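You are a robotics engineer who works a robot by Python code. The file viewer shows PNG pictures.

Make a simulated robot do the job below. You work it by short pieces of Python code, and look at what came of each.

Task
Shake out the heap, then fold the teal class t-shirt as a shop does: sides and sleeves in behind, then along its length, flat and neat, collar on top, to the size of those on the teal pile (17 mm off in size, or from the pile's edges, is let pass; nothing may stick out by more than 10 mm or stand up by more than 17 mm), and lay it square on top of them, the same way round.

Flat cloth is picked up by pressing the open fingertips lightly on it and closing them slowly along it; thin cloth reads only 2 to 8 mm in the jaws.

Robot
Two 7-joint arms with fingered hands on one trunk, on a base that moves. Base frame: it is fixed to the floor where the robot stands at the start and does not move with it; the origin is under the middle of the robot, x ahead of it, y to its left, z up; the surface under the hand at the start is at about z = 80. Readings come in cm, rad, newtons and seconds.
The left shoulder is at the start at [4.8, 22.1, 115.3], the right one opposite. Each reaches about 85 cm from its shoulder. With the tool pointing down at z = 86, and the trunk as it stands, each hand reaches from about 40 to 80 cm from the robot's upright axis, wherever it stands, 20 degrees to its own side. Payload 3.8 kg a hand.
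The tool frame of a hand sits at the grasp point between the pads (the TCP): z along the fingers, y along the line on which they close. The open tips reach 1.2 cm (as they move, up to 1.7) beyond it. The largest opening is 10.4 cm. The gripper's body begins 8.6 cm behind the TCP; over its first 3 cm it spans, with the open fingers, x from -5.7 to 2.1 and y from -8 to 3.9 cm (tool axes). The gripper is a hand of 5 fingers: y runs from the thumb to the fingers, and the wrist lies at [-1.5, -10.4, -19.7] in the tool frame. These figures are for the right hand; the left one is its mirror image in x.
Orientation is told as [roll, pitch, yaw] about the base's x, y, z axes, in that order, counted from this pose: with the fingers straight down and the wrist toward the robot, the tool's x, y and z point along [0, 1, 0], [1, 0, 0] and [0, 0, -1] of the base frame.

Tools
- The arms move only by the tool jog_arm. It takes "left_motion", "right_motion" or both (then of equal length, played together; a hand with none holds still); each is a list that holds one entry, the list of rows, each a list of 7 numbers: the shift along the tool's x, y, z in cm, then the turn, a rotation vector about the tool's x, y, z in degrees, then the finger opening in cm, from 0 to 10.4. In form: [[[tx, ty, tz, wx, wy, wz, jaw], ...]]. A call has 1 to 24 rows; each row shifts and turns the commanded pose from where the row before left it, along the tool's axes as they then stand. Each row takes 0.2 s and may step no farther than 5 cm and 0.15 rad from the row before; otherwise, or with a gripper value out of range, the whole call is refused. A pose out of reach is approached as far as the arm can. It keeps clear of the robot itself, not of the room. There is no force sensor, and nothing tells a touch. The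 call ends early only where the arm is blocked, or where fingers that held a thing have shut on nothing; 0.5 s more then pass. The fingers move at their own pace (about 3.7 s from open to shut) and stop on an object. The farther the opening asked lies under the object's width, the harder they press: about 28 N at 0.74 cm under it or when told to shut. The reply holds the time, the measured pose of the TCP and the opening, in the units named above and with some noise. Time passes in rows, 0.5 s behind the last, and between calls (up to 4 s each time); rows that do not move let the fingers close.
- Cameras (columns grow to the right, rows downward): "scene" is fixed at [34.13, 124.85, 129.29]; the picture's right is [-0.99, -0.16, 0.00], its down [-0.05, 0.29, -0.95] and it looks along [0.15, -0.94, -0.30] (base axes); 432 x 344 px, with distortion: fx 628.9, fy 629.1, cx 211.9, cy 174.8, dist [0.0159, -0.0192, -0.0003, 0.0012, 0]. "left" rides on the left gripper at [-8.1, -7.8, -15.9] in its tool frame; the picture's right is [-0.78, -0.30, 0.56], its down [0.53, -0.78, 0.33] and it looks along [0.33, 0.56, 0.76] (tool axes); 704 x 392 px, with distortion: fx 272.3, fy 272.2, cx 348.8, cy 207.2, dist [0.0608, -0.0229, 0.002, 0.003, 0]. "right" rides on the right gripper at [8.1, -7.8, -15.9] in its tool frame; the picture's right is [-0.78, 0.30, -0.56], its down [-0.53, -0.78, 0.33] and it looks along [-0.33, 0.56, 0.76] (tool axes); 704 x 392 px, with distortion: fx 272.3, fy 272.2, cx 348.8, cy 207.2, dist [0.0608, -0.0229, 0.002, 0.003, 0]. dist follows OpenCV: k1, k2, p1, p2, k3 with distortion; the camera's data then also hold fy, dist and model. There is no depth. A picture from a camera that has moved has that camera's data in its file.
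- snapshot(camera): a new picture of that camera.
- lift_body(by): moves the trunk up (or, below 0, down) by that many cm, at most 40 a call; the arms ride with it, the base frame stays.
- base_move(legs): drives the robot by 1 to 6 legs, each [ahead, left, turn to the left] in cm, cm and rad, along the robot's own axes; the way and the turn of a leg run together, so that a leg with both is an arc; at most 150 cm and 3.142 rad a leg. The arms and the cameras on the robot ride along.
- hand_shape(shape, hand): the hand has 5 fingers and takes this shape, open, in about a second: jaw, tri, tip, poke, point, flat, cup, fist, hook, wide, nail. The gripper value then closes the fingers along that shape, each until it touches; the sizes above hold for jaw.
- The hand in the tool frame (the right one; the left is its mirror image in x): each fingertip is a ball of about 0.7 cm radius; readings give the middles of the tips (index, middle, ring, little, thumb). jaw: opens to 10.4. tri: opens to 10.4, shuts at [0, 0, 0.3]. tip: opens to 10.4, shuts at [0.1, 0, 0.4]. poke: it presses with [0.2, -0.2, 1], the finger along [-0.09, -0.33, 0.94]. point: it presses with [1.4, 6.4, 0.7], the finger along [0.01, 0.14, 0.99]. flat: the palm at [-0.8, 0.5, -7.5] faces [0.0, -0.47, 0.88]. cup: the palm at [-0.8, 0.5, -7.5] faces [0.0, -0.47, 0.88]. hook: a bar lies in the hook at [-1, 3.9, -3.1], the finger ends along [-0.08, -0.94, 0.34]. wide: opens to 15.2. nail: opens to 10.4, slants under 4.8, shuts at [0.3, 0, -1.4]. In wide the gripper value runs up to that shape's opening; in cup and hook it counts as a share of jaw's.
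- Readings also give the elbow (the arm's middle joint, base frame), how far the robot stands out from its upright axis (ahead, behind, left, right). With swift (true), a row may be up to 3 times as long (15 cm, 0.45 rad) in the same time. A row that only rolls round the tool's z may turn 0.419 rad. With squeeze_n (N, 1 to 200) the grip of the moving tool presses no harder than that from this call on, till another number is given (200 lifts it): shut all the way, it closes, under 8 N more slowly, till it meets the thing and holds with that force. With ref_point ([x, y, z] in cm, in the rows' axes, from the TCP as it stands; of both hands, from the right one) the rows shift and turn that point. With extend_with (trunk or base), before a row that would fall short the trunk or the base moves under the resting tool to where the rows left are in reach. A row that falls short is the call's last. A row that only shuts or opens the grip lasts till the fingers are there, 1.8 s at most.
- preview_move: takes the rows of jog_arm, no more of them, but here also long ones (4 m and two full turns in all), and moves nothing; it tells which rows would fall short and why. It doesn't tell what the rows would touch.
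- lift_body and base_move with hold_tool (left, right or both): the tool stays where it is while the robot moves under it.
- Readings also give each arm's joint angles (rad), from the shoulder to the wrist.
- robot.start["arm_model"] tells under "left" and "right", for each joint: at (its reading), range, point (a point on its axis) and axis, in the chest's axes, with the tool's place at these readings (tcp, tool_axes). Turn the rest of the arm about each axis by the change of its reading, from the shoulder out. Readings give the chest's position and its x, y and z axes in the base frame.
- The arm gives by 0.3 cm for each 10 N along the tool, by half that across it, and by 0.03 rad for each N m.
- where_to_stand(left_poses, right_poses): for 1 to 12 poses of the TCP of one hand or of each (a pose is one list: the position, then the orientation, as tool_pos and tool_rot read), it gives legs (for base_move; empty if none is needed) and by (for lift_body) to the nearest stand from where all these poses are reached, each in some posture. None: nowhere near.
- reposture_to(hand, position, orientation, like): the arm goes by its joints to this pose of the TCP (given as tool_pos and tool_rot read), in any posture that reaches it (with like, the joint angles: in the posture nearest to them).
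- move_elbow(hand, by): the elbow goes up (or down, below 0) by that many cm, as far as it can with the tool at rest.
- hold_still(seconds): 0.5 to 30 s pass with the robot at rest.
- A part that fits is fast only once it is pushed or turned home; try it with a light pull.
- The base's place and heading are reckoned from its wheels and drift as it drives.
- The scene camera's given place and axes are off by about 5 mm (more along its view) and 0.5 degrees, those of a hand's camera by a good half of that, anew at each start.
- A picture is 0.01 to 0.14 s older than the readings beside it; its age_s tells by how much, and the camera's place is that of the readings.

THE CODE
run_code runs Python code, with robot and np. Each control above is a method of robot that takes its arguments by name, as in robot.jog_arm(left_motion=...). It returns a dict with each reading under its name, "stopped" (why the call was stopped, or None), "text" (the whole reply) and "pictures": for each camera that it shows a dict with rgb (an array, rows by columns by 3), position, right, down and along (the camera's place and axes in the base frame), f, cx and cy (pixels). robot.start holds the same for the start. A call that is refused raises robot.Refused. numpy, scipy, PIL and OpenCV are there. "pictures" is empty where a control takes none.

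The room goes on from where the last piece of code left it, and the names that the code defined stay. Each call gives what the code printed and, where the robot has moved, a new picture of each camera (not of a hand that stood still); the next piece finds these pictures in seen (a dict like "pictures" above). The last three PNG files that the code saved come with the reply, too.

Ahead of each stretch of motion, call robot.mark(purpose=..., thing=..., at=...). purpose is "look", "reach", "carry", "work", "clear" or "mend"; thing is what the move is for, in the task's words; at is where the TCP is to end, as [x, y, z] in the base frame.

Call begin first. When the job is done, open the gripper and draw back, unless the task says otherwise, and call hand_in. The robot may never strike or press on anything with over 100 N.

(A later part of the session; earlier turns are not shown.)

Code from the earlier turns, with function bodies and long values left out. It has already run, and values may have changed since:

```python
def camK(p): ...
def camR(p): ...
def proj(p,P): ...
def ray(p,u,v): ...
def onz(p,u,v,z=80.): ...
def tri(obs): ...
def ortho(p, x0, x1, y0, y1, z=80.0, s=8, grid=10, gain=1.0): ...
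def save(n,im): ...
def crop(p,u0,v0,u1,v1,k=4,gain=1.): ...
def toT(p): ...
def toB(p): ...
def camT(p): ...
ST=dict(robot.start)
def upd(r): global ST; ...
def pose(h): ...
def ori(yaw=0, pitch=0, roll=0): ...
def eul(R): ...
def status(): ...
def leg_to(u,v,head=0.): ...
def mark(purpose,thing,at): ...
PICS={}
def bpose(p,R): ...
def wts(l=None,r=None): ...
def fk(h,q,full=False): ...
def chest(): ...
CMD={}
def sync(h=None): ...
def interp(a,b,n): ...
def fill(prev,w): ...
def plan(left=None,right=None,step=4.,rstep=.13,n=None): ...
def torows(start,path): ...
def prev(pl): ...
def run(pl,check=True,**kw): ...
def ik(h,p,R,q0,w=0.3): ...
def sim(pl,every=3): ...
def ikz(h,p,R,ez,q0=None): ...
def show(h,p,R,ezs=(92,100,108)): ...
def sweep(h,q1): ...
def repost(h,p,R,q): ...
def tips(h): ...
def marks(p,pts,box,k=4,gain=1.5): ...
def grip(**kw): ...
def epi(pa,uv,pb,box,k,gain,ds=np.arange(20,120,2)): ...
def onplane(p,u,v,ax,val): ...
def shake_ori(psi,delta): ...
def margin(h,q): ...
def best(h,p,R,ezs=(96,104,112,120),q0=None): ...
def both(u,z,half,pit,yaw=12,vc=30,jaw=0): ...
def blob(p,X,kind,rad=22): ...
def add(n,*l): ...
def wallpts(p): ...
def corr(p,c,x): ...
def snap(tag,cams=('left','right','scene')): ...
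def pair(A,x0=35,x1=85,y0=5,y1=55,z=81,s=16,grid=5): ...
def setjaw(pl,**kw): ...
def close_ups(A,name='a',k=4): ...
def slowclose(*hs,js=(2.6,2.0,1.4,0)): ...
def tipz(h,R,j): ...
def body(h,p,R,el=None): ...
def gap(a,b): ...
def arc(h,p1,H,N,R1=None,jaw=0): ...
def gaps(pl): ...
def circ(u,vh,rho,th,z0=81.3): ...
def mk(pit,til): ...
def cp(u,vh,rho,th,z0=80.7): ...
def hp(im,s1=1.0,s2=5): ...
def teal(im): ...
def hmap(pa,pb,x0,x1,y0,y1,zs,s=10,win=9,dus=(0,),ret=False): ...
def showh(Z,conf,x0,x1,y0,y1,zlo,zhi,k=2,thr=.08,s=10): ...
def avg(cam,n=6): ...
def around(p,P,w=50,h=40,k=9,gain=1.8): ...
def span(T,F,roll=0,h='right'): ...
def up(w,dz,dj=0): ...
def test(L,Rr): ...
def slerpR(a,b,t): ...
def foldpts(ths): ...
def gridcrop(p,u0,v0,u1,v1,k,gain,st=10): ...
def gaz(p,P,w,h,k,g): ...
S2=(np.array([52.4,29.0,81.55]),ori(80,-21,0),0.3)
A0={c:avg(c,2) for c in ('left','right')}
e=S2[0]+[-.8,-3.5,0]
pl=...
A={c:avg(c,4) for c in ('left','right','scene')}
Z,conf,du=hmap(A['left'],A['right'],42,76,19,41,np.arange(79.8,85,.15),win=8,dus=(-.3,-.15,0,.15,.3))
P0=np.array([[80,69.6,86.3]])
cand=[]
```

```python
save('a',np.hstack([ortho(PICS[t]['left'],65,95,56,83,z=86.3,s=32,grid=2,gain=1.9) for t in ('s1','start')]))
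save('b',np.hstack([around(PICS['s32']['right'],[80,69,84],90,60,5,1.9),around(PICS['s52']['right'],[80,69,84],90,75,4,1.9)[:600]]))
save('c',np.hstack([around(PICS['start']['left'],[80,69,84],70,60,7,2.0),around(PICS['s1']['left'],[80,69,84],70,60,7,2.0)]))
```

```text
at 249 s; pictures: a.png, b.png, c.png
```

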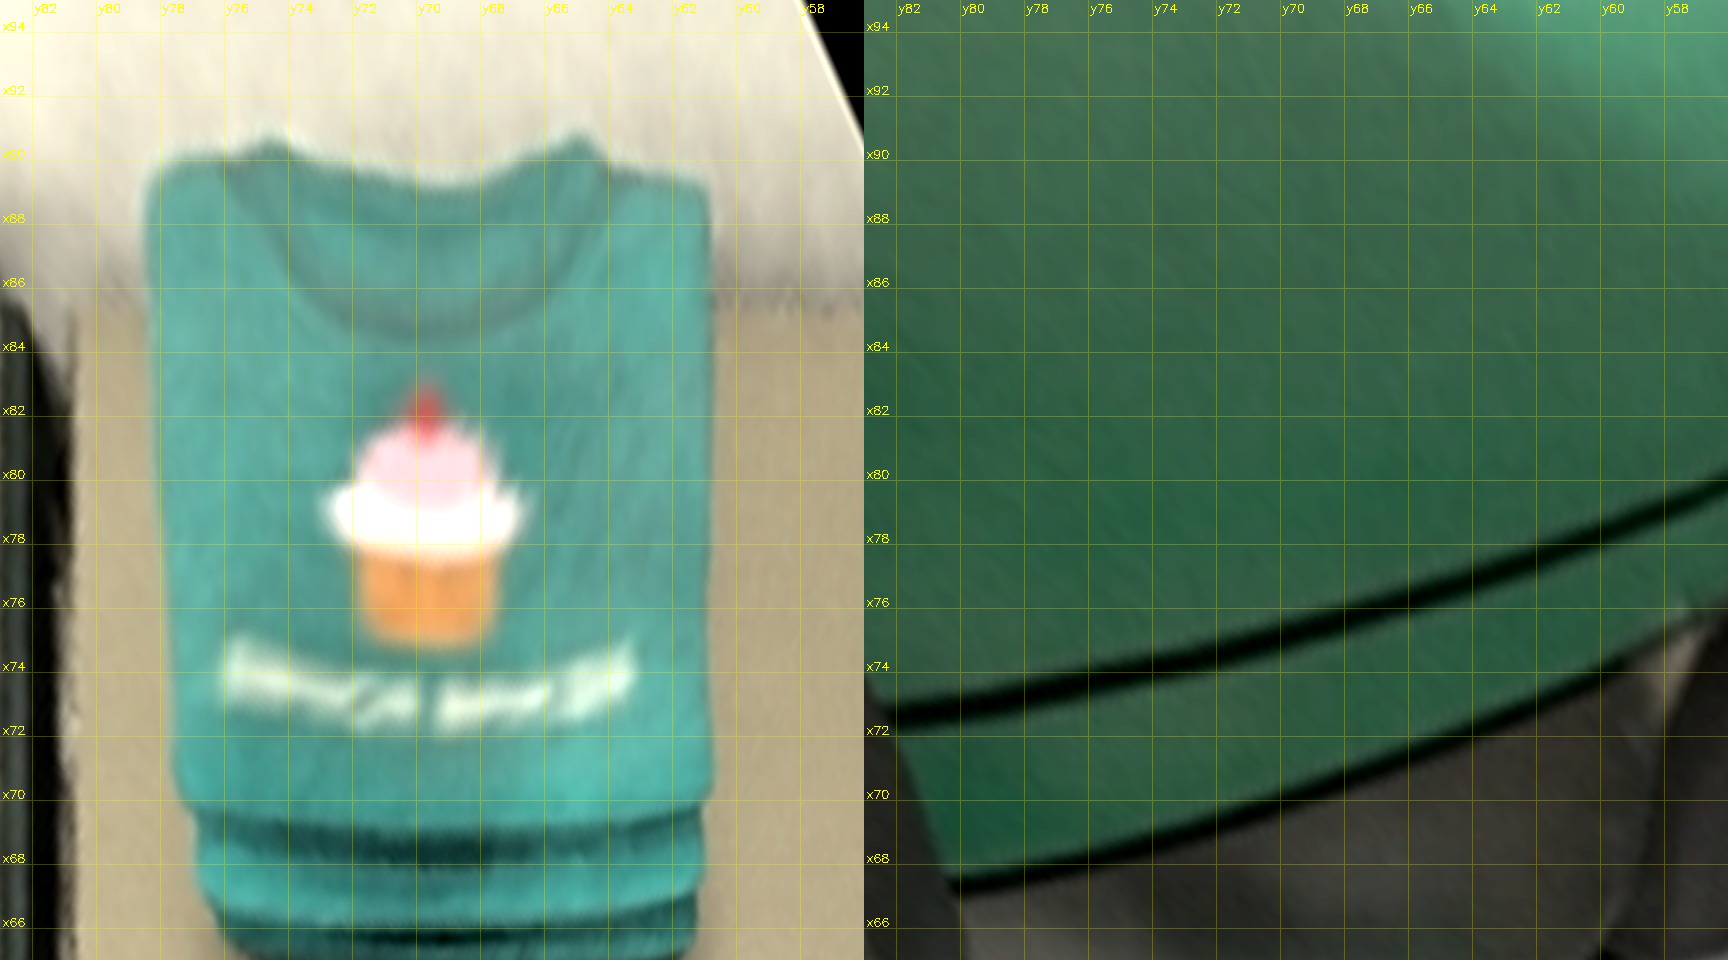

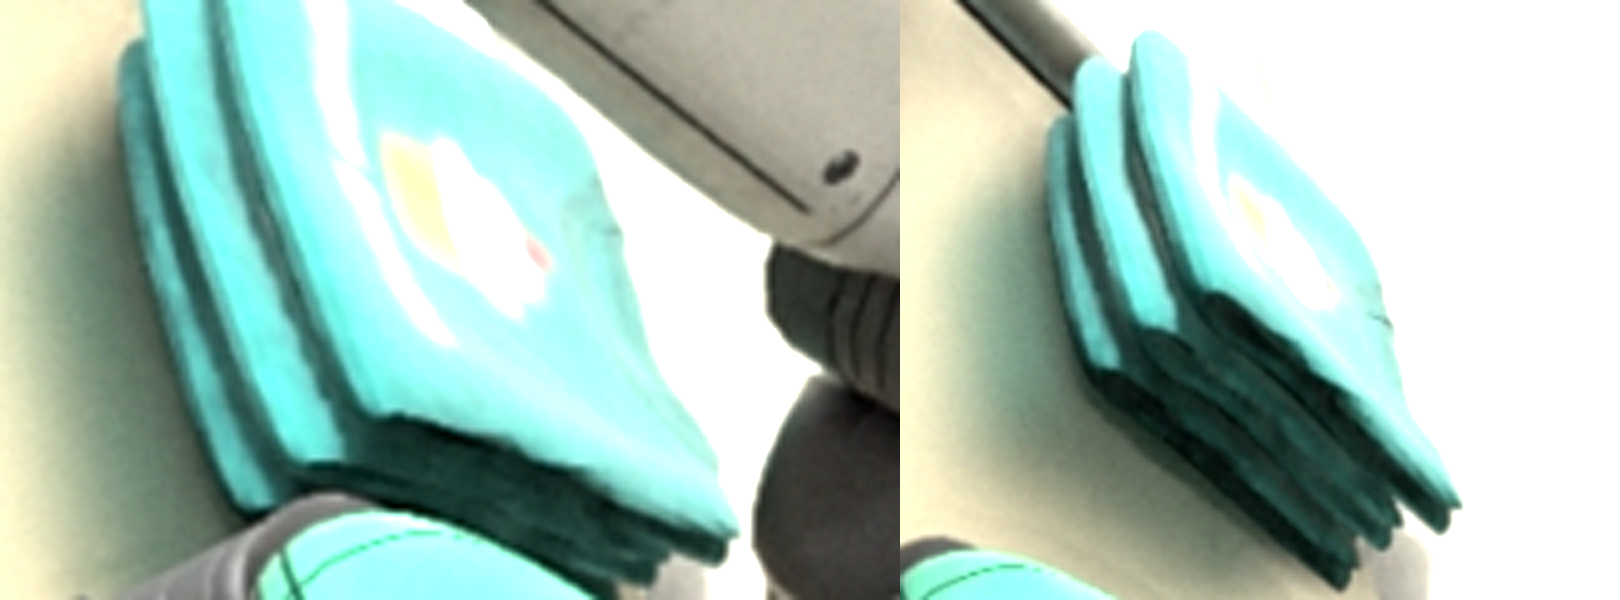

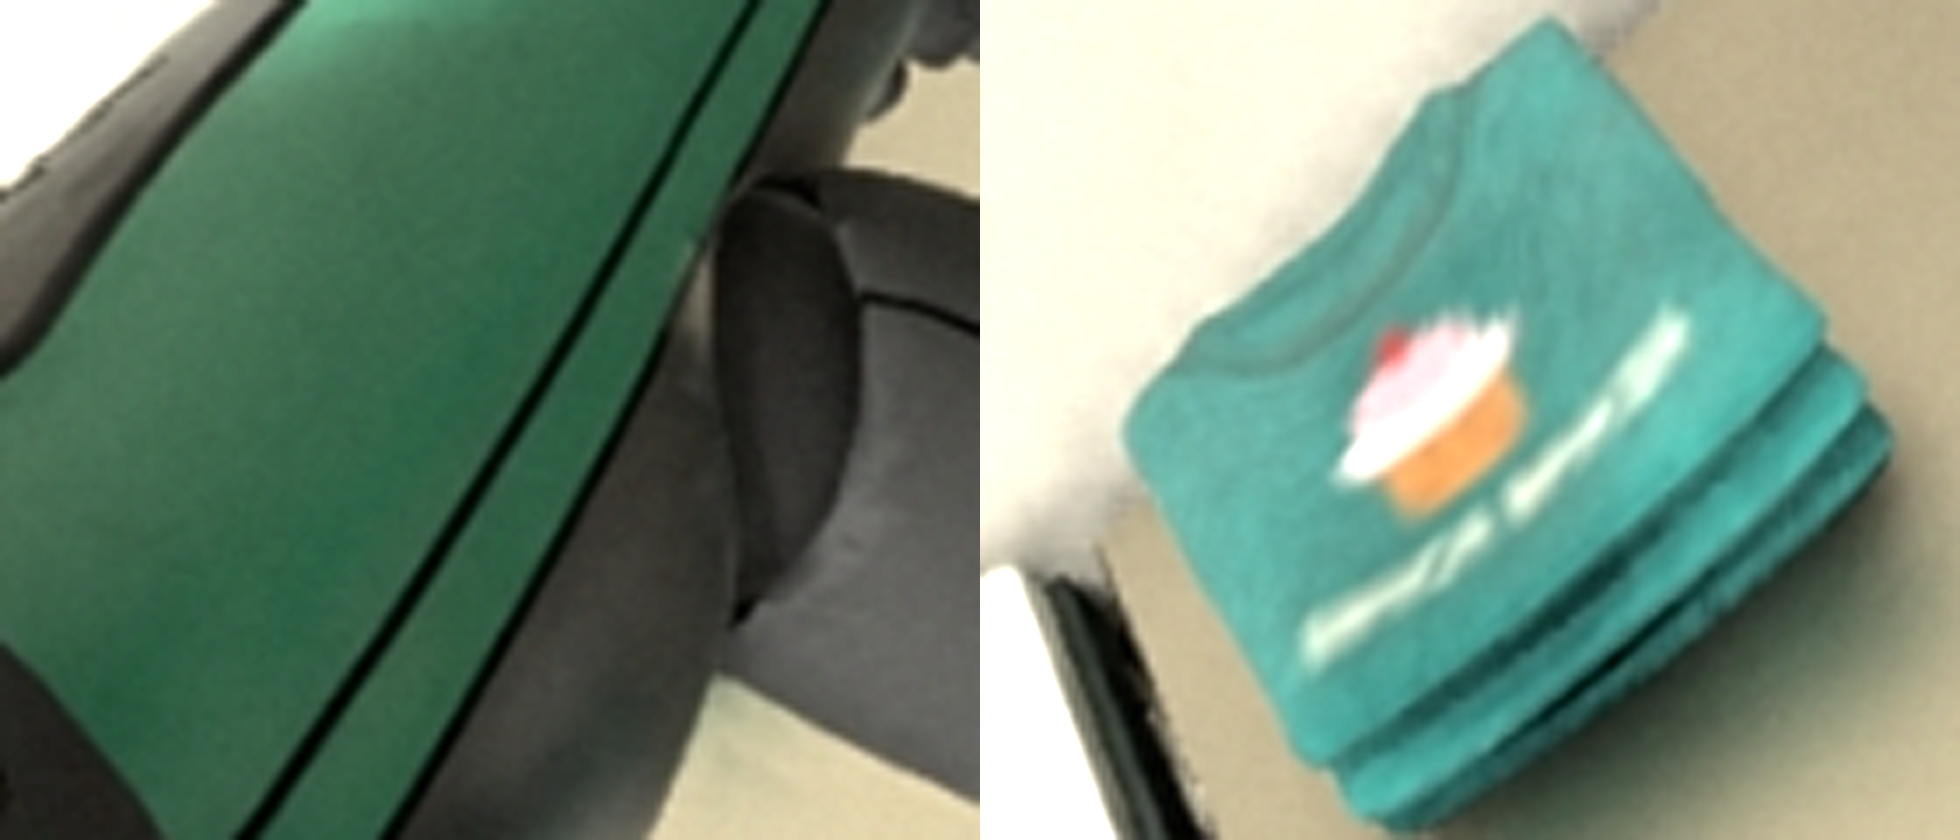

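```python
for pit in (5,-5,-15):
  for u in (85,):
    L=(np.array([u,34.5,81.2]),ori(-25,pit,-6));Rr=(np.array([u,22,81.2]),ori(25,pit,6))
    print(pit,u,wts([L],[Rr]))
    pl={'left':[(L[0],L[1],3)],'right':[(Rr[0],Rr[1],3)]}
    print(robot.preview_move(**{h+'_motion':[torows(CMD[h],pl[h])] for h in pl})['text'][:700]);print()
A=PICS['s87']
save('a',np.hstack([around(A['left'],[84,26,81],40,40,12,2.2),around(A['right'],[84,30,81],40,40,12,1.8)]))
save('b',gridcrop(A['scene'],0,270,90,344,14,1.7))
print({k:ST[k] for k in ST if 'chest' in k or 'trunk' in k or 'stand' in k})
```

```text
5 85 legs: [[7.5, 0.0, 0.0]]
by: -10.0
left hand would fall short: row 1 (row 1: the arm is stretched; short by 6.0 cm and 0.035 rad; the last pose is in reach with the trunk moved by -15.0 cm; with extend_with the robot looks for a place from which the rows are in reach)
right hand would fall short: row 1 (row 1: the arm is stretched; short by 5.9 cm and 0.035 rad; the last pose is in reach with the trunk moved by -15.0 cm; with extend_with the robot looks for a place from which the rows are in reach)
left fingertips at the last pose, as now bent (base frame): [[77.4, 51.3, 80.7], [77.8, 52.9, 80.4], [78.2, 54.6, 80.6], [78.8, 56.1, 81.6], [72.8, 53.0, 81.1]]
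right fingertips at the last pose, as now bent (base frame): [[79.5, 4

-5 85 legs: [[7.5, 0.0, 0.0]]
by: -10.0
left hand would fall short: row 1 (row 1: the arm is stretched; short by 3.3 cm and 0.017 rad; the last pose is in reach with the trunk moved by -10.0 cm; with extend_with the robot looks for a place from which the rows are in reach)
right hand would fall short: row 1 (row 1: the arm is stretched; short by 3.2 cm and 0.017 rad; the last pose is in reach with the trunk moved by -15.0 cm; with extend_with the robot looks for a place from which the rows are in reach)
left fingertips at the last pose, as now bent (base frame): [[77.5, 51.3, 81.1], [77.9, 52.9, 80.8], [78.2, 54.6, 81.0], [78.7, 56.2, 82.1], [72.9, 53.0, 80.7]]
right fingertips at the last pose, as now bent (base frame): [[79.5, 4

-15 85 legs: [[7.5, 0.0, 0.0]]
by: -10.0
left hand would fall short: row 1 (row 1: the arm is stretched; short by 0.8 cm and 0.0 rad; the last pose is in reach with the trunk moved by -10.0 cm; with extend_with the robot looks for a place from which the rows are in reach)
right hand would fall short: row 1 (row 1: the arm is stretched; short by 0.7 cm and 0.0 rad; the last pose is in reach with the trunk moved by -10.0 cm; with extend_with the robot looks for a place from which the rows are in reach)
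left fingertips at the last pose, as now bent (base frame): [[77.4, 51.3, 81.5], [77.9, 52.9, 81.3], [78.2, 54.6, 81.5], [78.5, 56.2, 82.5], [73.0, 53.0, 80.3]]
right fingertips at the last pose, as now bent (base frame): [[79.5, 42.0,

{'trunk travel left (down, up)': [-19.2, 26.4], 'stands out': [56.0, 35.0, 54.0, 54.0], 'chest position': [1.35, 28.91, 111.87], 'chest axes': [[0.9584, 0.2204, -0.1811], [-0.2241, 0.9746, -0.0001], [0.1765, 0.0407, 0.9835]]}
at 249 s; pictures: scene, a.png, b.png
```

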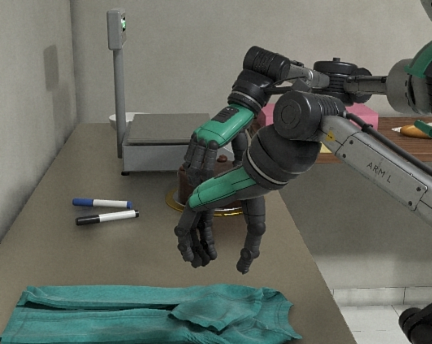

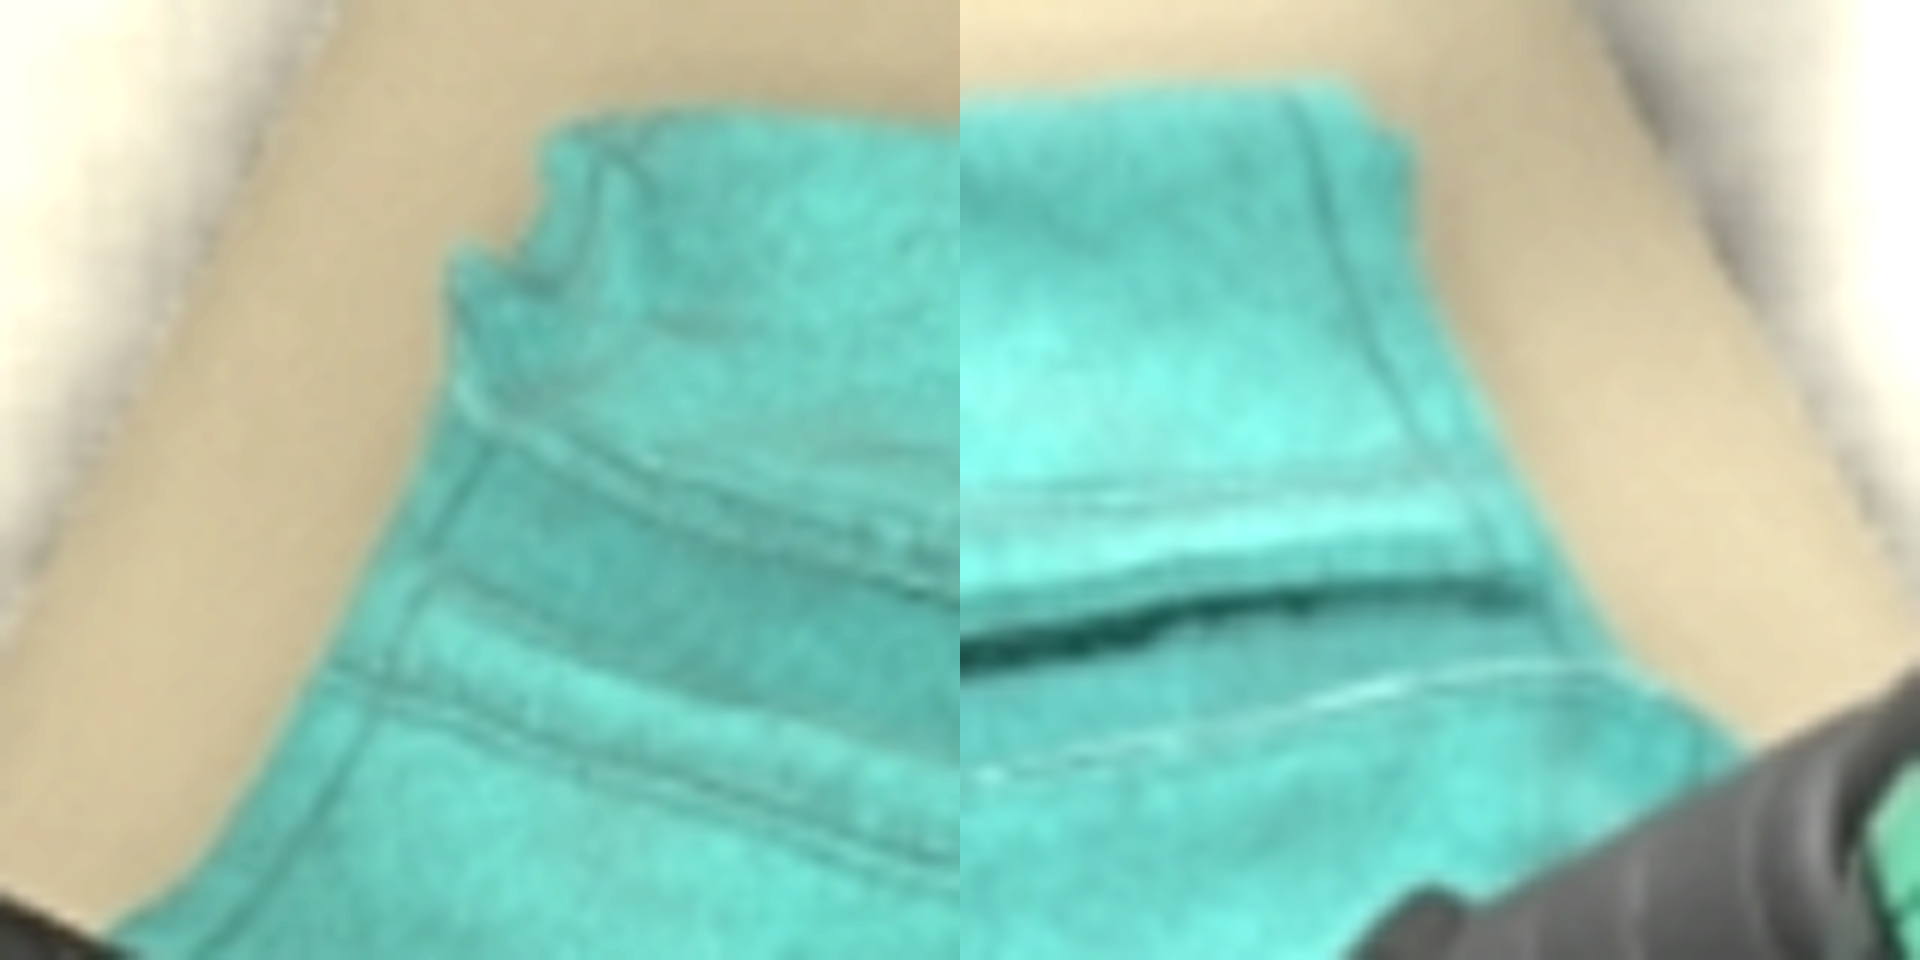

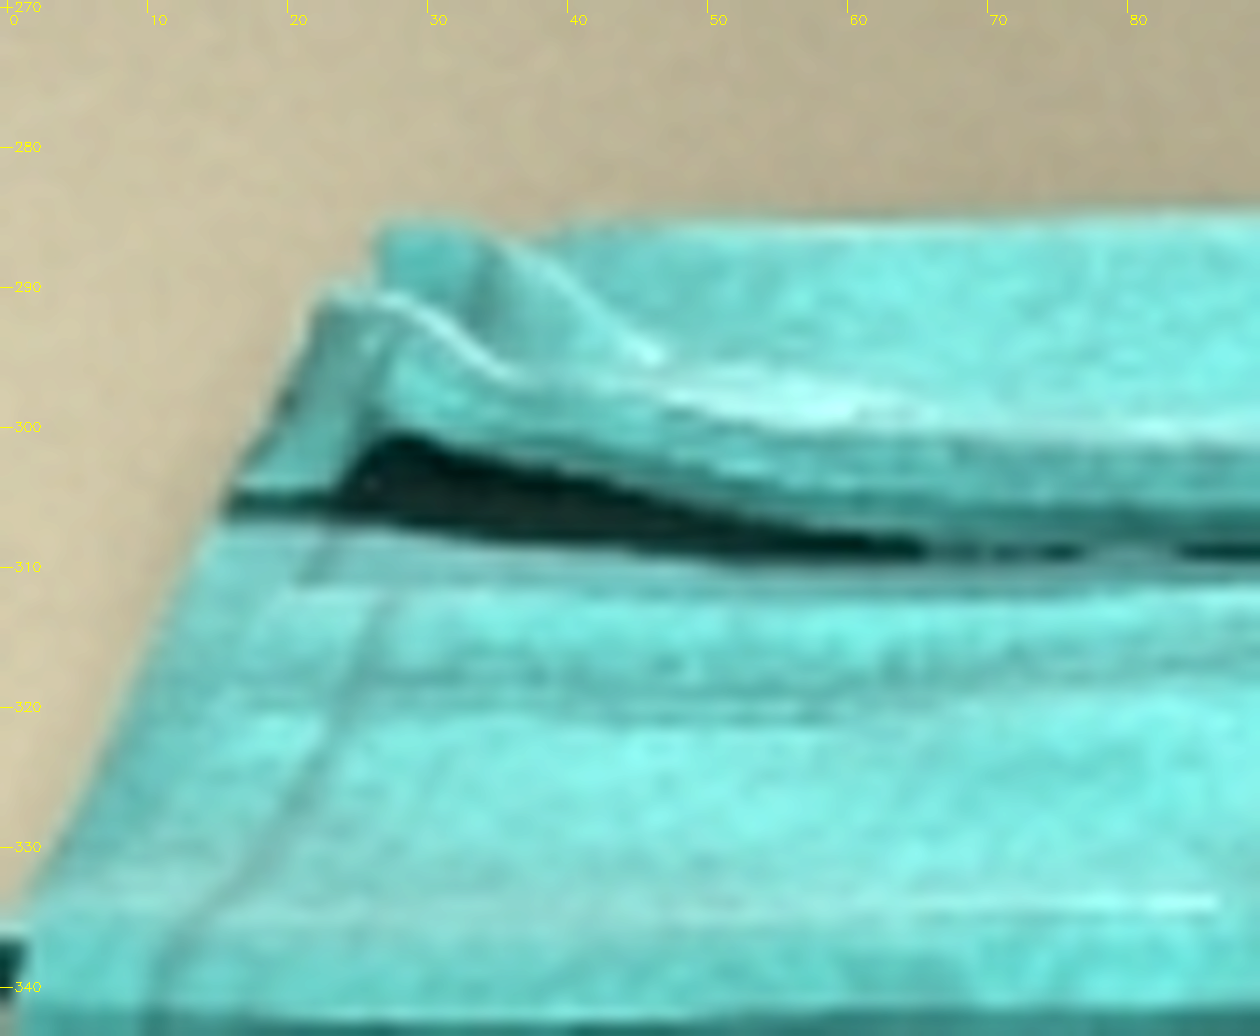

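```python
RL,RR=ori(-22,-4,-9),ori(22,-4,9)
mark('reach','hem of the teal t-shirt',[83.4,28.3,81.2])
pl=plan(left=[([77,37,97.5],ori(-22,-10,-9),2.8)],right=[([77,20,97.5],ori(22,-10,9),2.8)],step=3.5)
gaps(pl);r=run(pl)
if r and not r['stopped']:
    r=upd(robot.lift_body(by=-10));sync();status();print(ST['stands out'],ST['trunk travel left (down, up)'])
A={c:avg(c,4) for c in ('left','right','scene')};PICS['s88']=A
save('a',pair(A,72,92,15,41,z=81.2,s=36,grid=2))
```

```text
gaps [18.1, 16.9, 15.6, 14.4, 13.1, 11.9, 10.6]
preview 7 rows: ok
left err [-0.11 -0.05 -0.1 ] 0.3 tips [[-0.58, 2.13, 0.45], [1.09, 2.06, 0.39], [2.75, 2.29, -0.01], [4.27, 2.37, -1.27], [0.02, -2.24, 0.28]]
right err [-0.11 -0.37 -0.02] 0.5 tips [[0.62, 2.05, 0.4], [-1.12, 2.06, 0.44], [-2.68, 2.14, -0.01], [-4.34, 2.44, -1.24], [0.01, -2.17, 0.31]]
left [76.89 36.95 97.4 ] rpy [ -8.8  -9.8 -22.2] open 2.81 elbow [ 38.  61. 105.] q [1.463, 0.457, -0.935, 1.192, 1.107, -1.086, 0.22]
right [76.89 19.63 97.48] rpy [ 9.4 -9.8 22.1] open 2.9 elbow [ 38.  -6. 107.] q [1.571, 0.506, -1.136, 1.192, 1.237, -0.995, 0.283]
base [ 5.6 28. ] 0.003 chest [  7.7  27.9 111.7] t 251.0 stopped None
left [76.85 36.91 87.69] rpy [ -9.2 -10.2 -22.1] open 2.81 elbow [41. 60. 88.] q [1.395, 0.382, -0.559, 1.445, 0.848, -1.346, 0.222]
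right [76.89 19.64 87.81] rpy [ 9.3 -9.9 22.1] open 2.93 elbow [42. -5. 89.] q [1.442, 0.426, -0.648, 1.442, 0.902, -1.307, 0.272]
base [ 5.6 28. ] 0.004 chest [ 12.2  27.9 100.4] t 252.8 stopped None
[78.0, 35.0, 39.0, 40.0] [-9.2, 36.4]
at 253 s; pictures: scene, right, left, a.png
```

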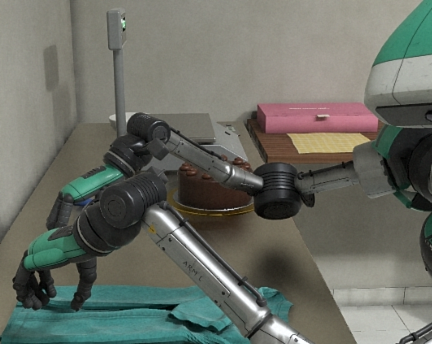

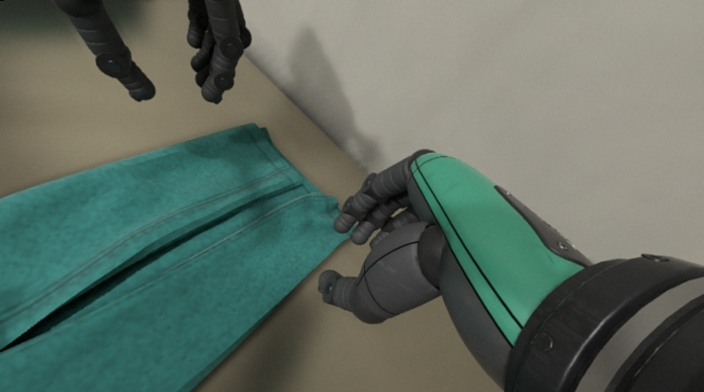

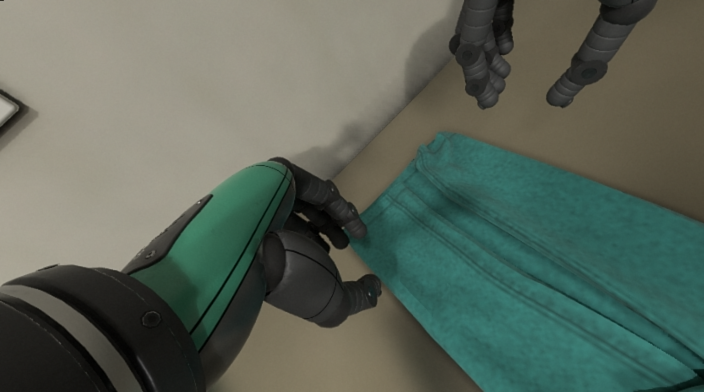

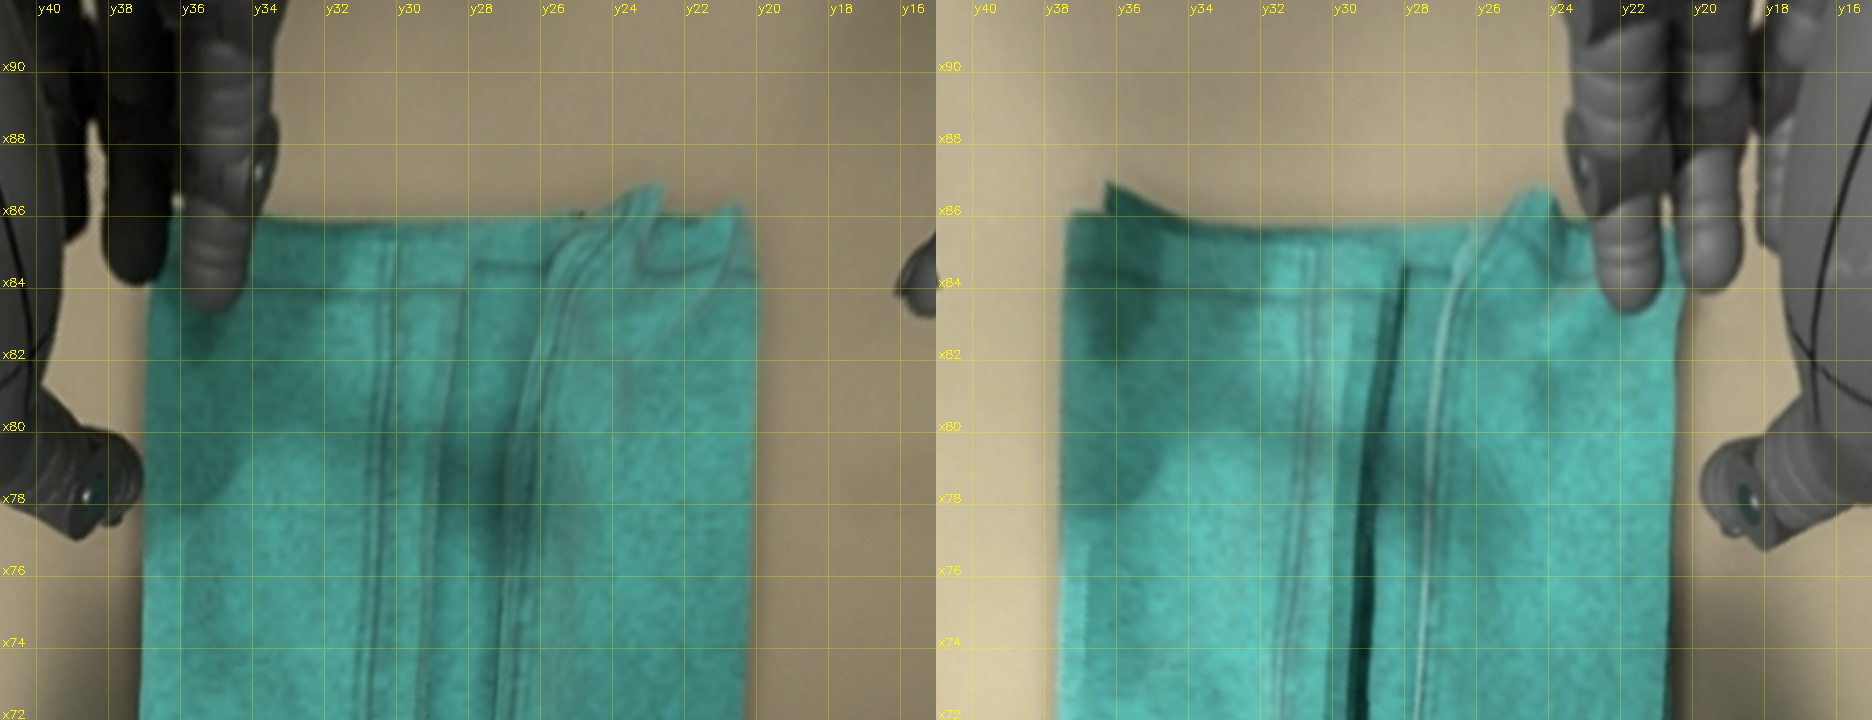

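```python
HL=span([81.2,34.9,80.72],[85.2,33.3,80.92],roll=-8);HR=span([81.3,21.9,80.75],[85.3,23.5,80.95],roll=8)
for w in (HL,HR): print(w[0].round(2),eul(w[1]).round(1),round(w[2],2))
pl=plan(left=[up(HL,3.5),up(HL,1.8)],right=[up(HR,3.5),up(HR,1.8)],step=[2.5,1])
pl2=plan(left=[up(HL,3.5),HL],right=[up(HR,3.5),HR],step=[2.5,1])
prev(pl2);gaps(pl2);sim(pl2,2)
```

```text
[83.2  34.15 81.17] [ -8.   -4.  -21.8] 2.76
[83.3  22.65 81.2 ] [ 8.  -4.  21.8] 2.76
preview 8 rows: ok
gaps [9.1, 7.1, 5.1, 3.2, 3.2, 3.2, 3.2, 3.2]
left 1 [80. 36. 86.] e0.00 [ 1.49  0.28 -0.61  1.2   0.83 -1.31  0.16] elb [43. 57. 90.] wr [ 70.  44. 104.]
left 3 [83. 34. 85.] e0.00 [ 1.61  0.15 -0.64  0.88  0.82 -1.25  0.06] elb [44. 53. 93.] wr [ 74.  42. 103.]
left 5 [83. 34. 83.] e0.00 [ 1.58  0.16 -0.64  0.89  0.82 -1.22  0.06] elb [44. 53. 92.] wr [ 74.  42. 101.]
left 7 [83. 34. 81.] e0.00 [ 1.55  0.16 -0.65  0.9   0.81 -1.19  0.06] elb [44. 53. 91.] wr [ 74.  42. 100.]
right 1 [80. 21. 86.] e0.00 [ 1.53  0.31 -0.69  1.2   0.89 -1.27  0.2 ] elb [43. -1. 91.] wr [ 70.  12. 104.]
right 3 [83. 23. 85.] e0.00 [ 1.64  0.17 -0.72  0.87  0.88 -1.22  0.1 ] elb [45.  3. 93.] wr [ 74.  14. 103.]
right 5 [83. 23. 83.] e0.00 [ 1.61  0.17 -0.73  0.88  0.88 -1.19  0.1 ] elb [44.  3. 92.] wr [ 74.  14. 101.]
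right 7 [83. 23. 81.] e0.00 [ 1.58  0.18 -0.74  0.89  0.87 -1.16  0.1 ] elb [44.  3. 92.] wr [ 74.  14. 100.]
at 253 s; pictures: scene
```

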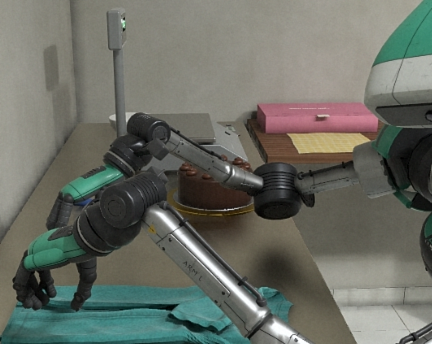

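```python
pl=plan(left=[up(HL,3.5),up(HL,1),HL],right=[up(HR,3.5),up(HR,1),HR],step=[2.5,1.3,.5])
r=run(pl)
A={c:avg(c,3) for c in ('left','right')};PICS['s89']=A
save('a',pair(A,74,92,15,41,z=80.9,s=36,grid=2));close_ups(A,'b');print(tips('left').round(2),tips('right').round(2))
```

```text
preview 8 rows: ok
left err [0.08 0.07 0.15] 0.5 tips [[-0.58, 2.13, 0.45], [1.09, 2.06, 0.39], [2.75, 2.29, -0.01], [4.27, 2.37, -1.27], [0.05, -2.12, 0.34]]
right err [0.06 0.01 0.36] 0.7 tips [[0.62, 2.05, 0.4], [-1.12, 2.06, 0.44], [-2.68, 2.14, -0.01], [-4.34, 2.44, -1.24], [-0.03, -2.15, 0.3]]
left [83.27 34.22 81.32] rpy [ -7.5  -4.  -21.8] open 2.83 elbow [44. 53. 91.] q [1.552, 0.154, -0.646, 0.89, 0.801, -1.194, 0.052]
right [83.36 22.65 81.56] rpy [ 8.3 -4.6 21.9] open 2.88 elbow [44.  3. 92.] q [1.578, 0.173, -0.721, 0.887, 0.867, -1.159, 0.089]
base [ 5.6 28. ] 0.003 chest [ 12.1  27.9 100.5] t 255.0 stopped None
[[85.03 32.83 81.1 ]
 [85.6  34.4  80.94]
 [86.43 35.9  81.13]
 [87.05 37.45 82.19]
 [81.33 35.   80.83]] [[85.03 24.05 81.42]
 [85.7  22.47 81.13]
 [86.36 21.   81.35]
 [87.24 19.39 82.35]
 [81.39 21.88 81.09]]
at 255 s; pictures: scene, right, left, a.png, b.png
```

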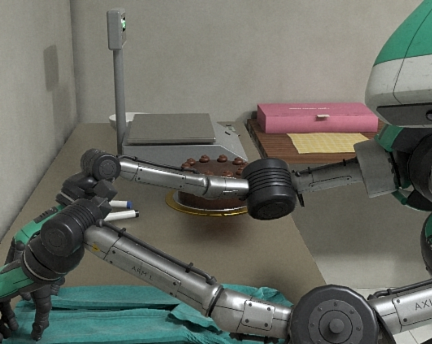

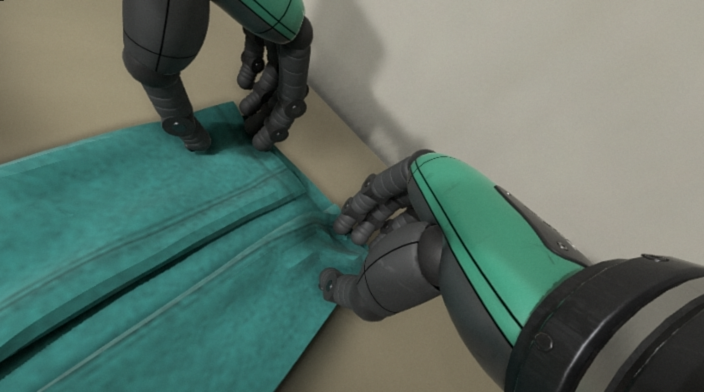

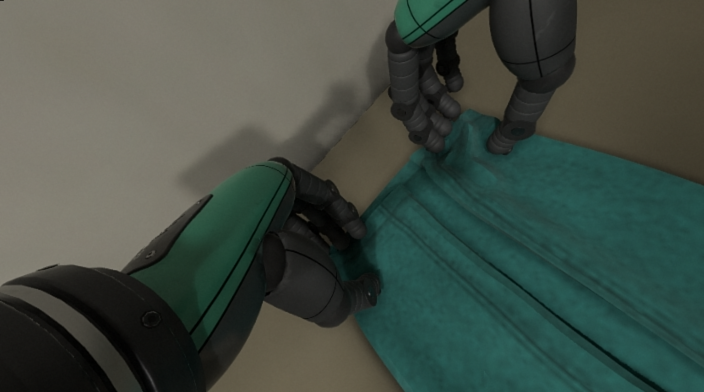

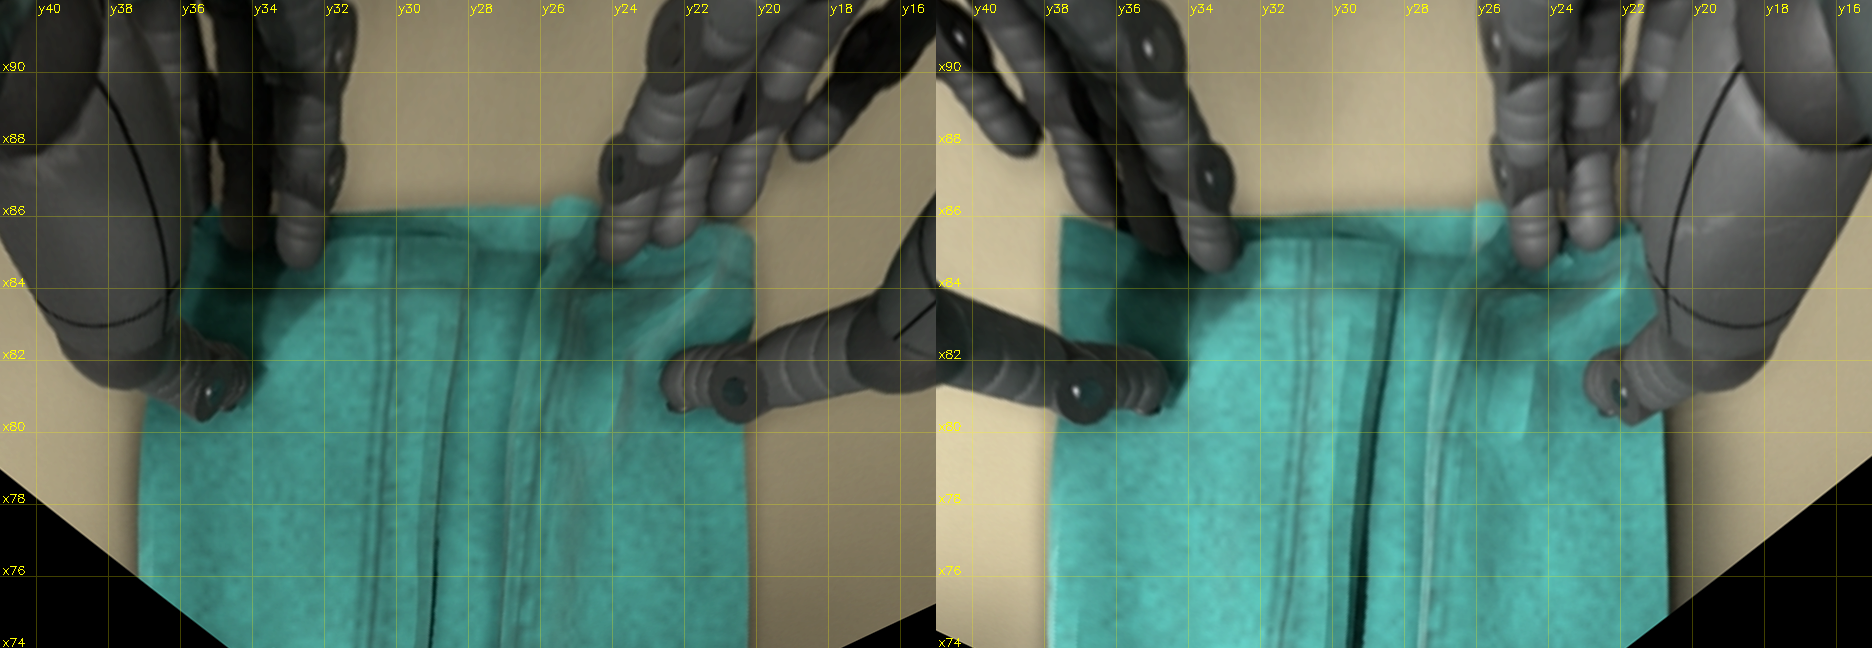

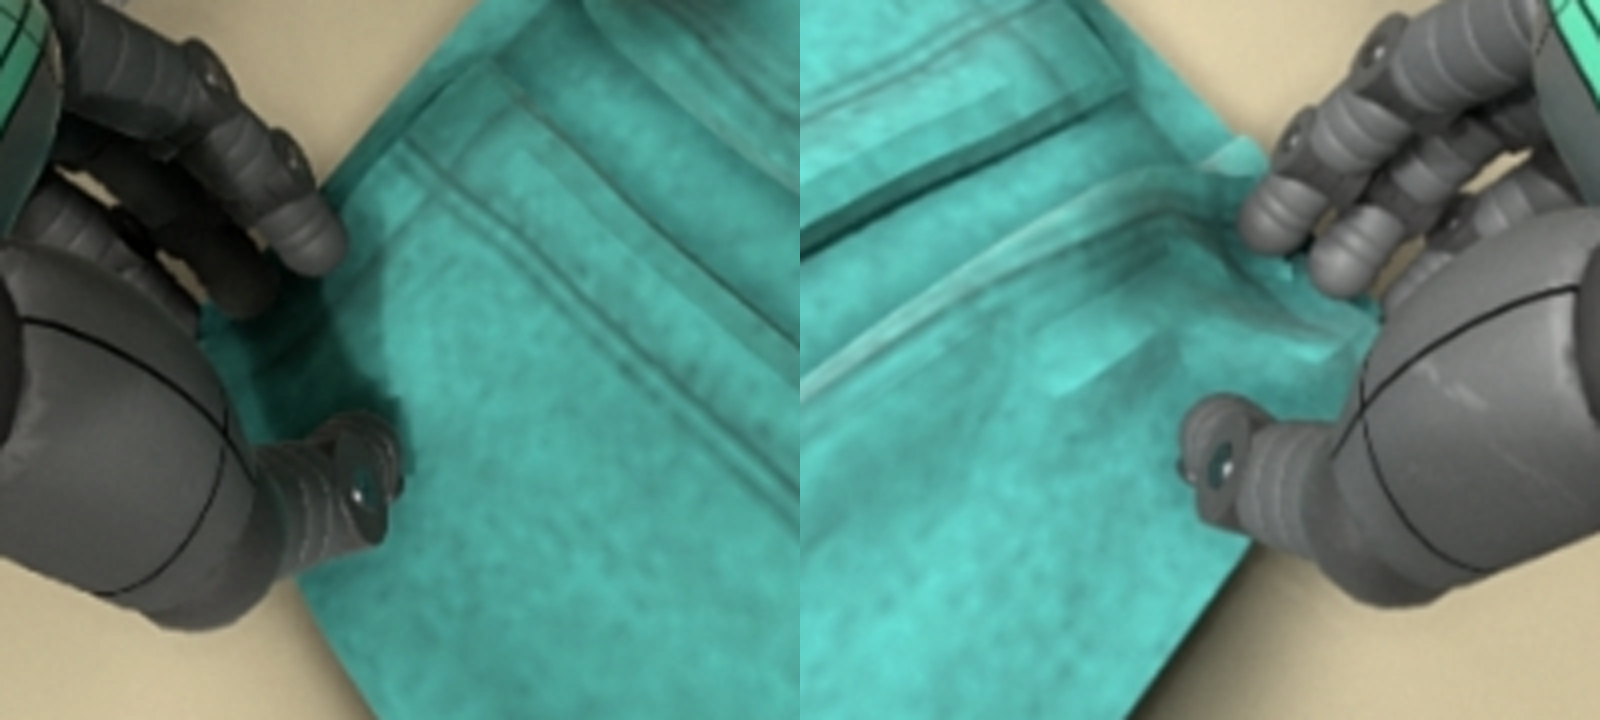

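```python
js=[2.3,1.85,1.4,1.0,0,0,0,0]
pl={h:[(w[0]+np.array([-.5,0,0])*min(1,(i+1)/4),w[1],j) for i,j in enumerate(js)] for h,w in(('left',HL),('right',HR))}
r=run(pl,check=False)
A0=snap('s90');close_ups(A0,'a')
if not r['stopped']:
    mark('work','hem of the teal t-shirt',[48,29,84])
    r=run(plan(left=[(CMD['left'][0]+[-.6,0,2.6],None,0)],right=[(CMD['right'][0]+[-.6,0,2.6],None,0)],step=.7),check=False)
A={c:avg(c,3) for c in ('left','right','scene')};PICS['s91']=A
save('b',np.hstack([crop(A['left'],290,60,580,340,3,2.1),crop(A['right'],124,60,414,340,3,1.7)]));save('c',crop(A['scene'],0,240,320,344,6,1.6))
```

```text
left err [ 0.06  0.02 -0.06] 0.5 tips [[-0.64, -0.11, 0.11], [1.04, 0.38, 0.27], [2.82, 0.13, -0.03], [4.22, 0.47, -1.17], [0.02, 1.16, -0.67]]
right err [0.16 0.1  0.23] 0.6 tips [[1.1, 0.72, 0.28], [-1.11, 0.97, 0.33], [-2.71, 0.51, 0.06], [-4.31, 0.72, -1.21], [0.02, 0.11, -0.07]]
left [82.76 34.17 81.11] rpy [ -7.5  -4.1 -21.9] open 0.05 elbow [44. 53. 90.] q [1.529, 0.171, -0.646, 0.944, 0.794, -1.208, 0.073]
right [82.95 22.75 81.43] rpy [ 7.9 -4.5 22. ] open 0.46 elbow [44.  2. 91.] q [1.56, 0.188, -0.724, 0.934, 0.857, -1.171, 0.11]
base [ 5.6 28. ] 0.004 chest [ 12.2  27.9 100.4] t 258.1 stopped None
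left err [ 0.12  0.04 -0.27] 0.4 tips [[-0.64, -0.11, 0.11], [1.04, 0.38, 0.27], [2.82, 0.13, -0.03], [4.16, 0.37, -1.22], [0.02, 1.16, -0.67]]
right err [ 0.1   0.02 -0.35] 0.1 tips [[0.94, 0.8, 0.4], [-1.25, 1.13, 0.39], [-2.66, 0.35, 0.0], [-4.28, 0.51, -1.2], [-0.19, 0.26, -0.1]]
left [82.22 34.19 83.5 ] rpy [ -7.6  -3.8 -21.8] open 0.0 elbow [44. 54. 91.] q [1.552, 0.182, -0.635, 0.988, 0.798, -1.265, 0.099]
right [82.3  22.66 83.45] rpy [ 8.  -4.  21.9] open 0.19 elbow [44.  2. 92.] q [1.58, 0.201, -0.714, 0.983, 0.859, -1.23, 0.138]
base [ 5.6 28. ] 0.003 chest [ 12.3  27.9 100.4] t 259.6 stopped None
at 260 s; pictures: scene, right, left, a.png, b.png, c.png
```

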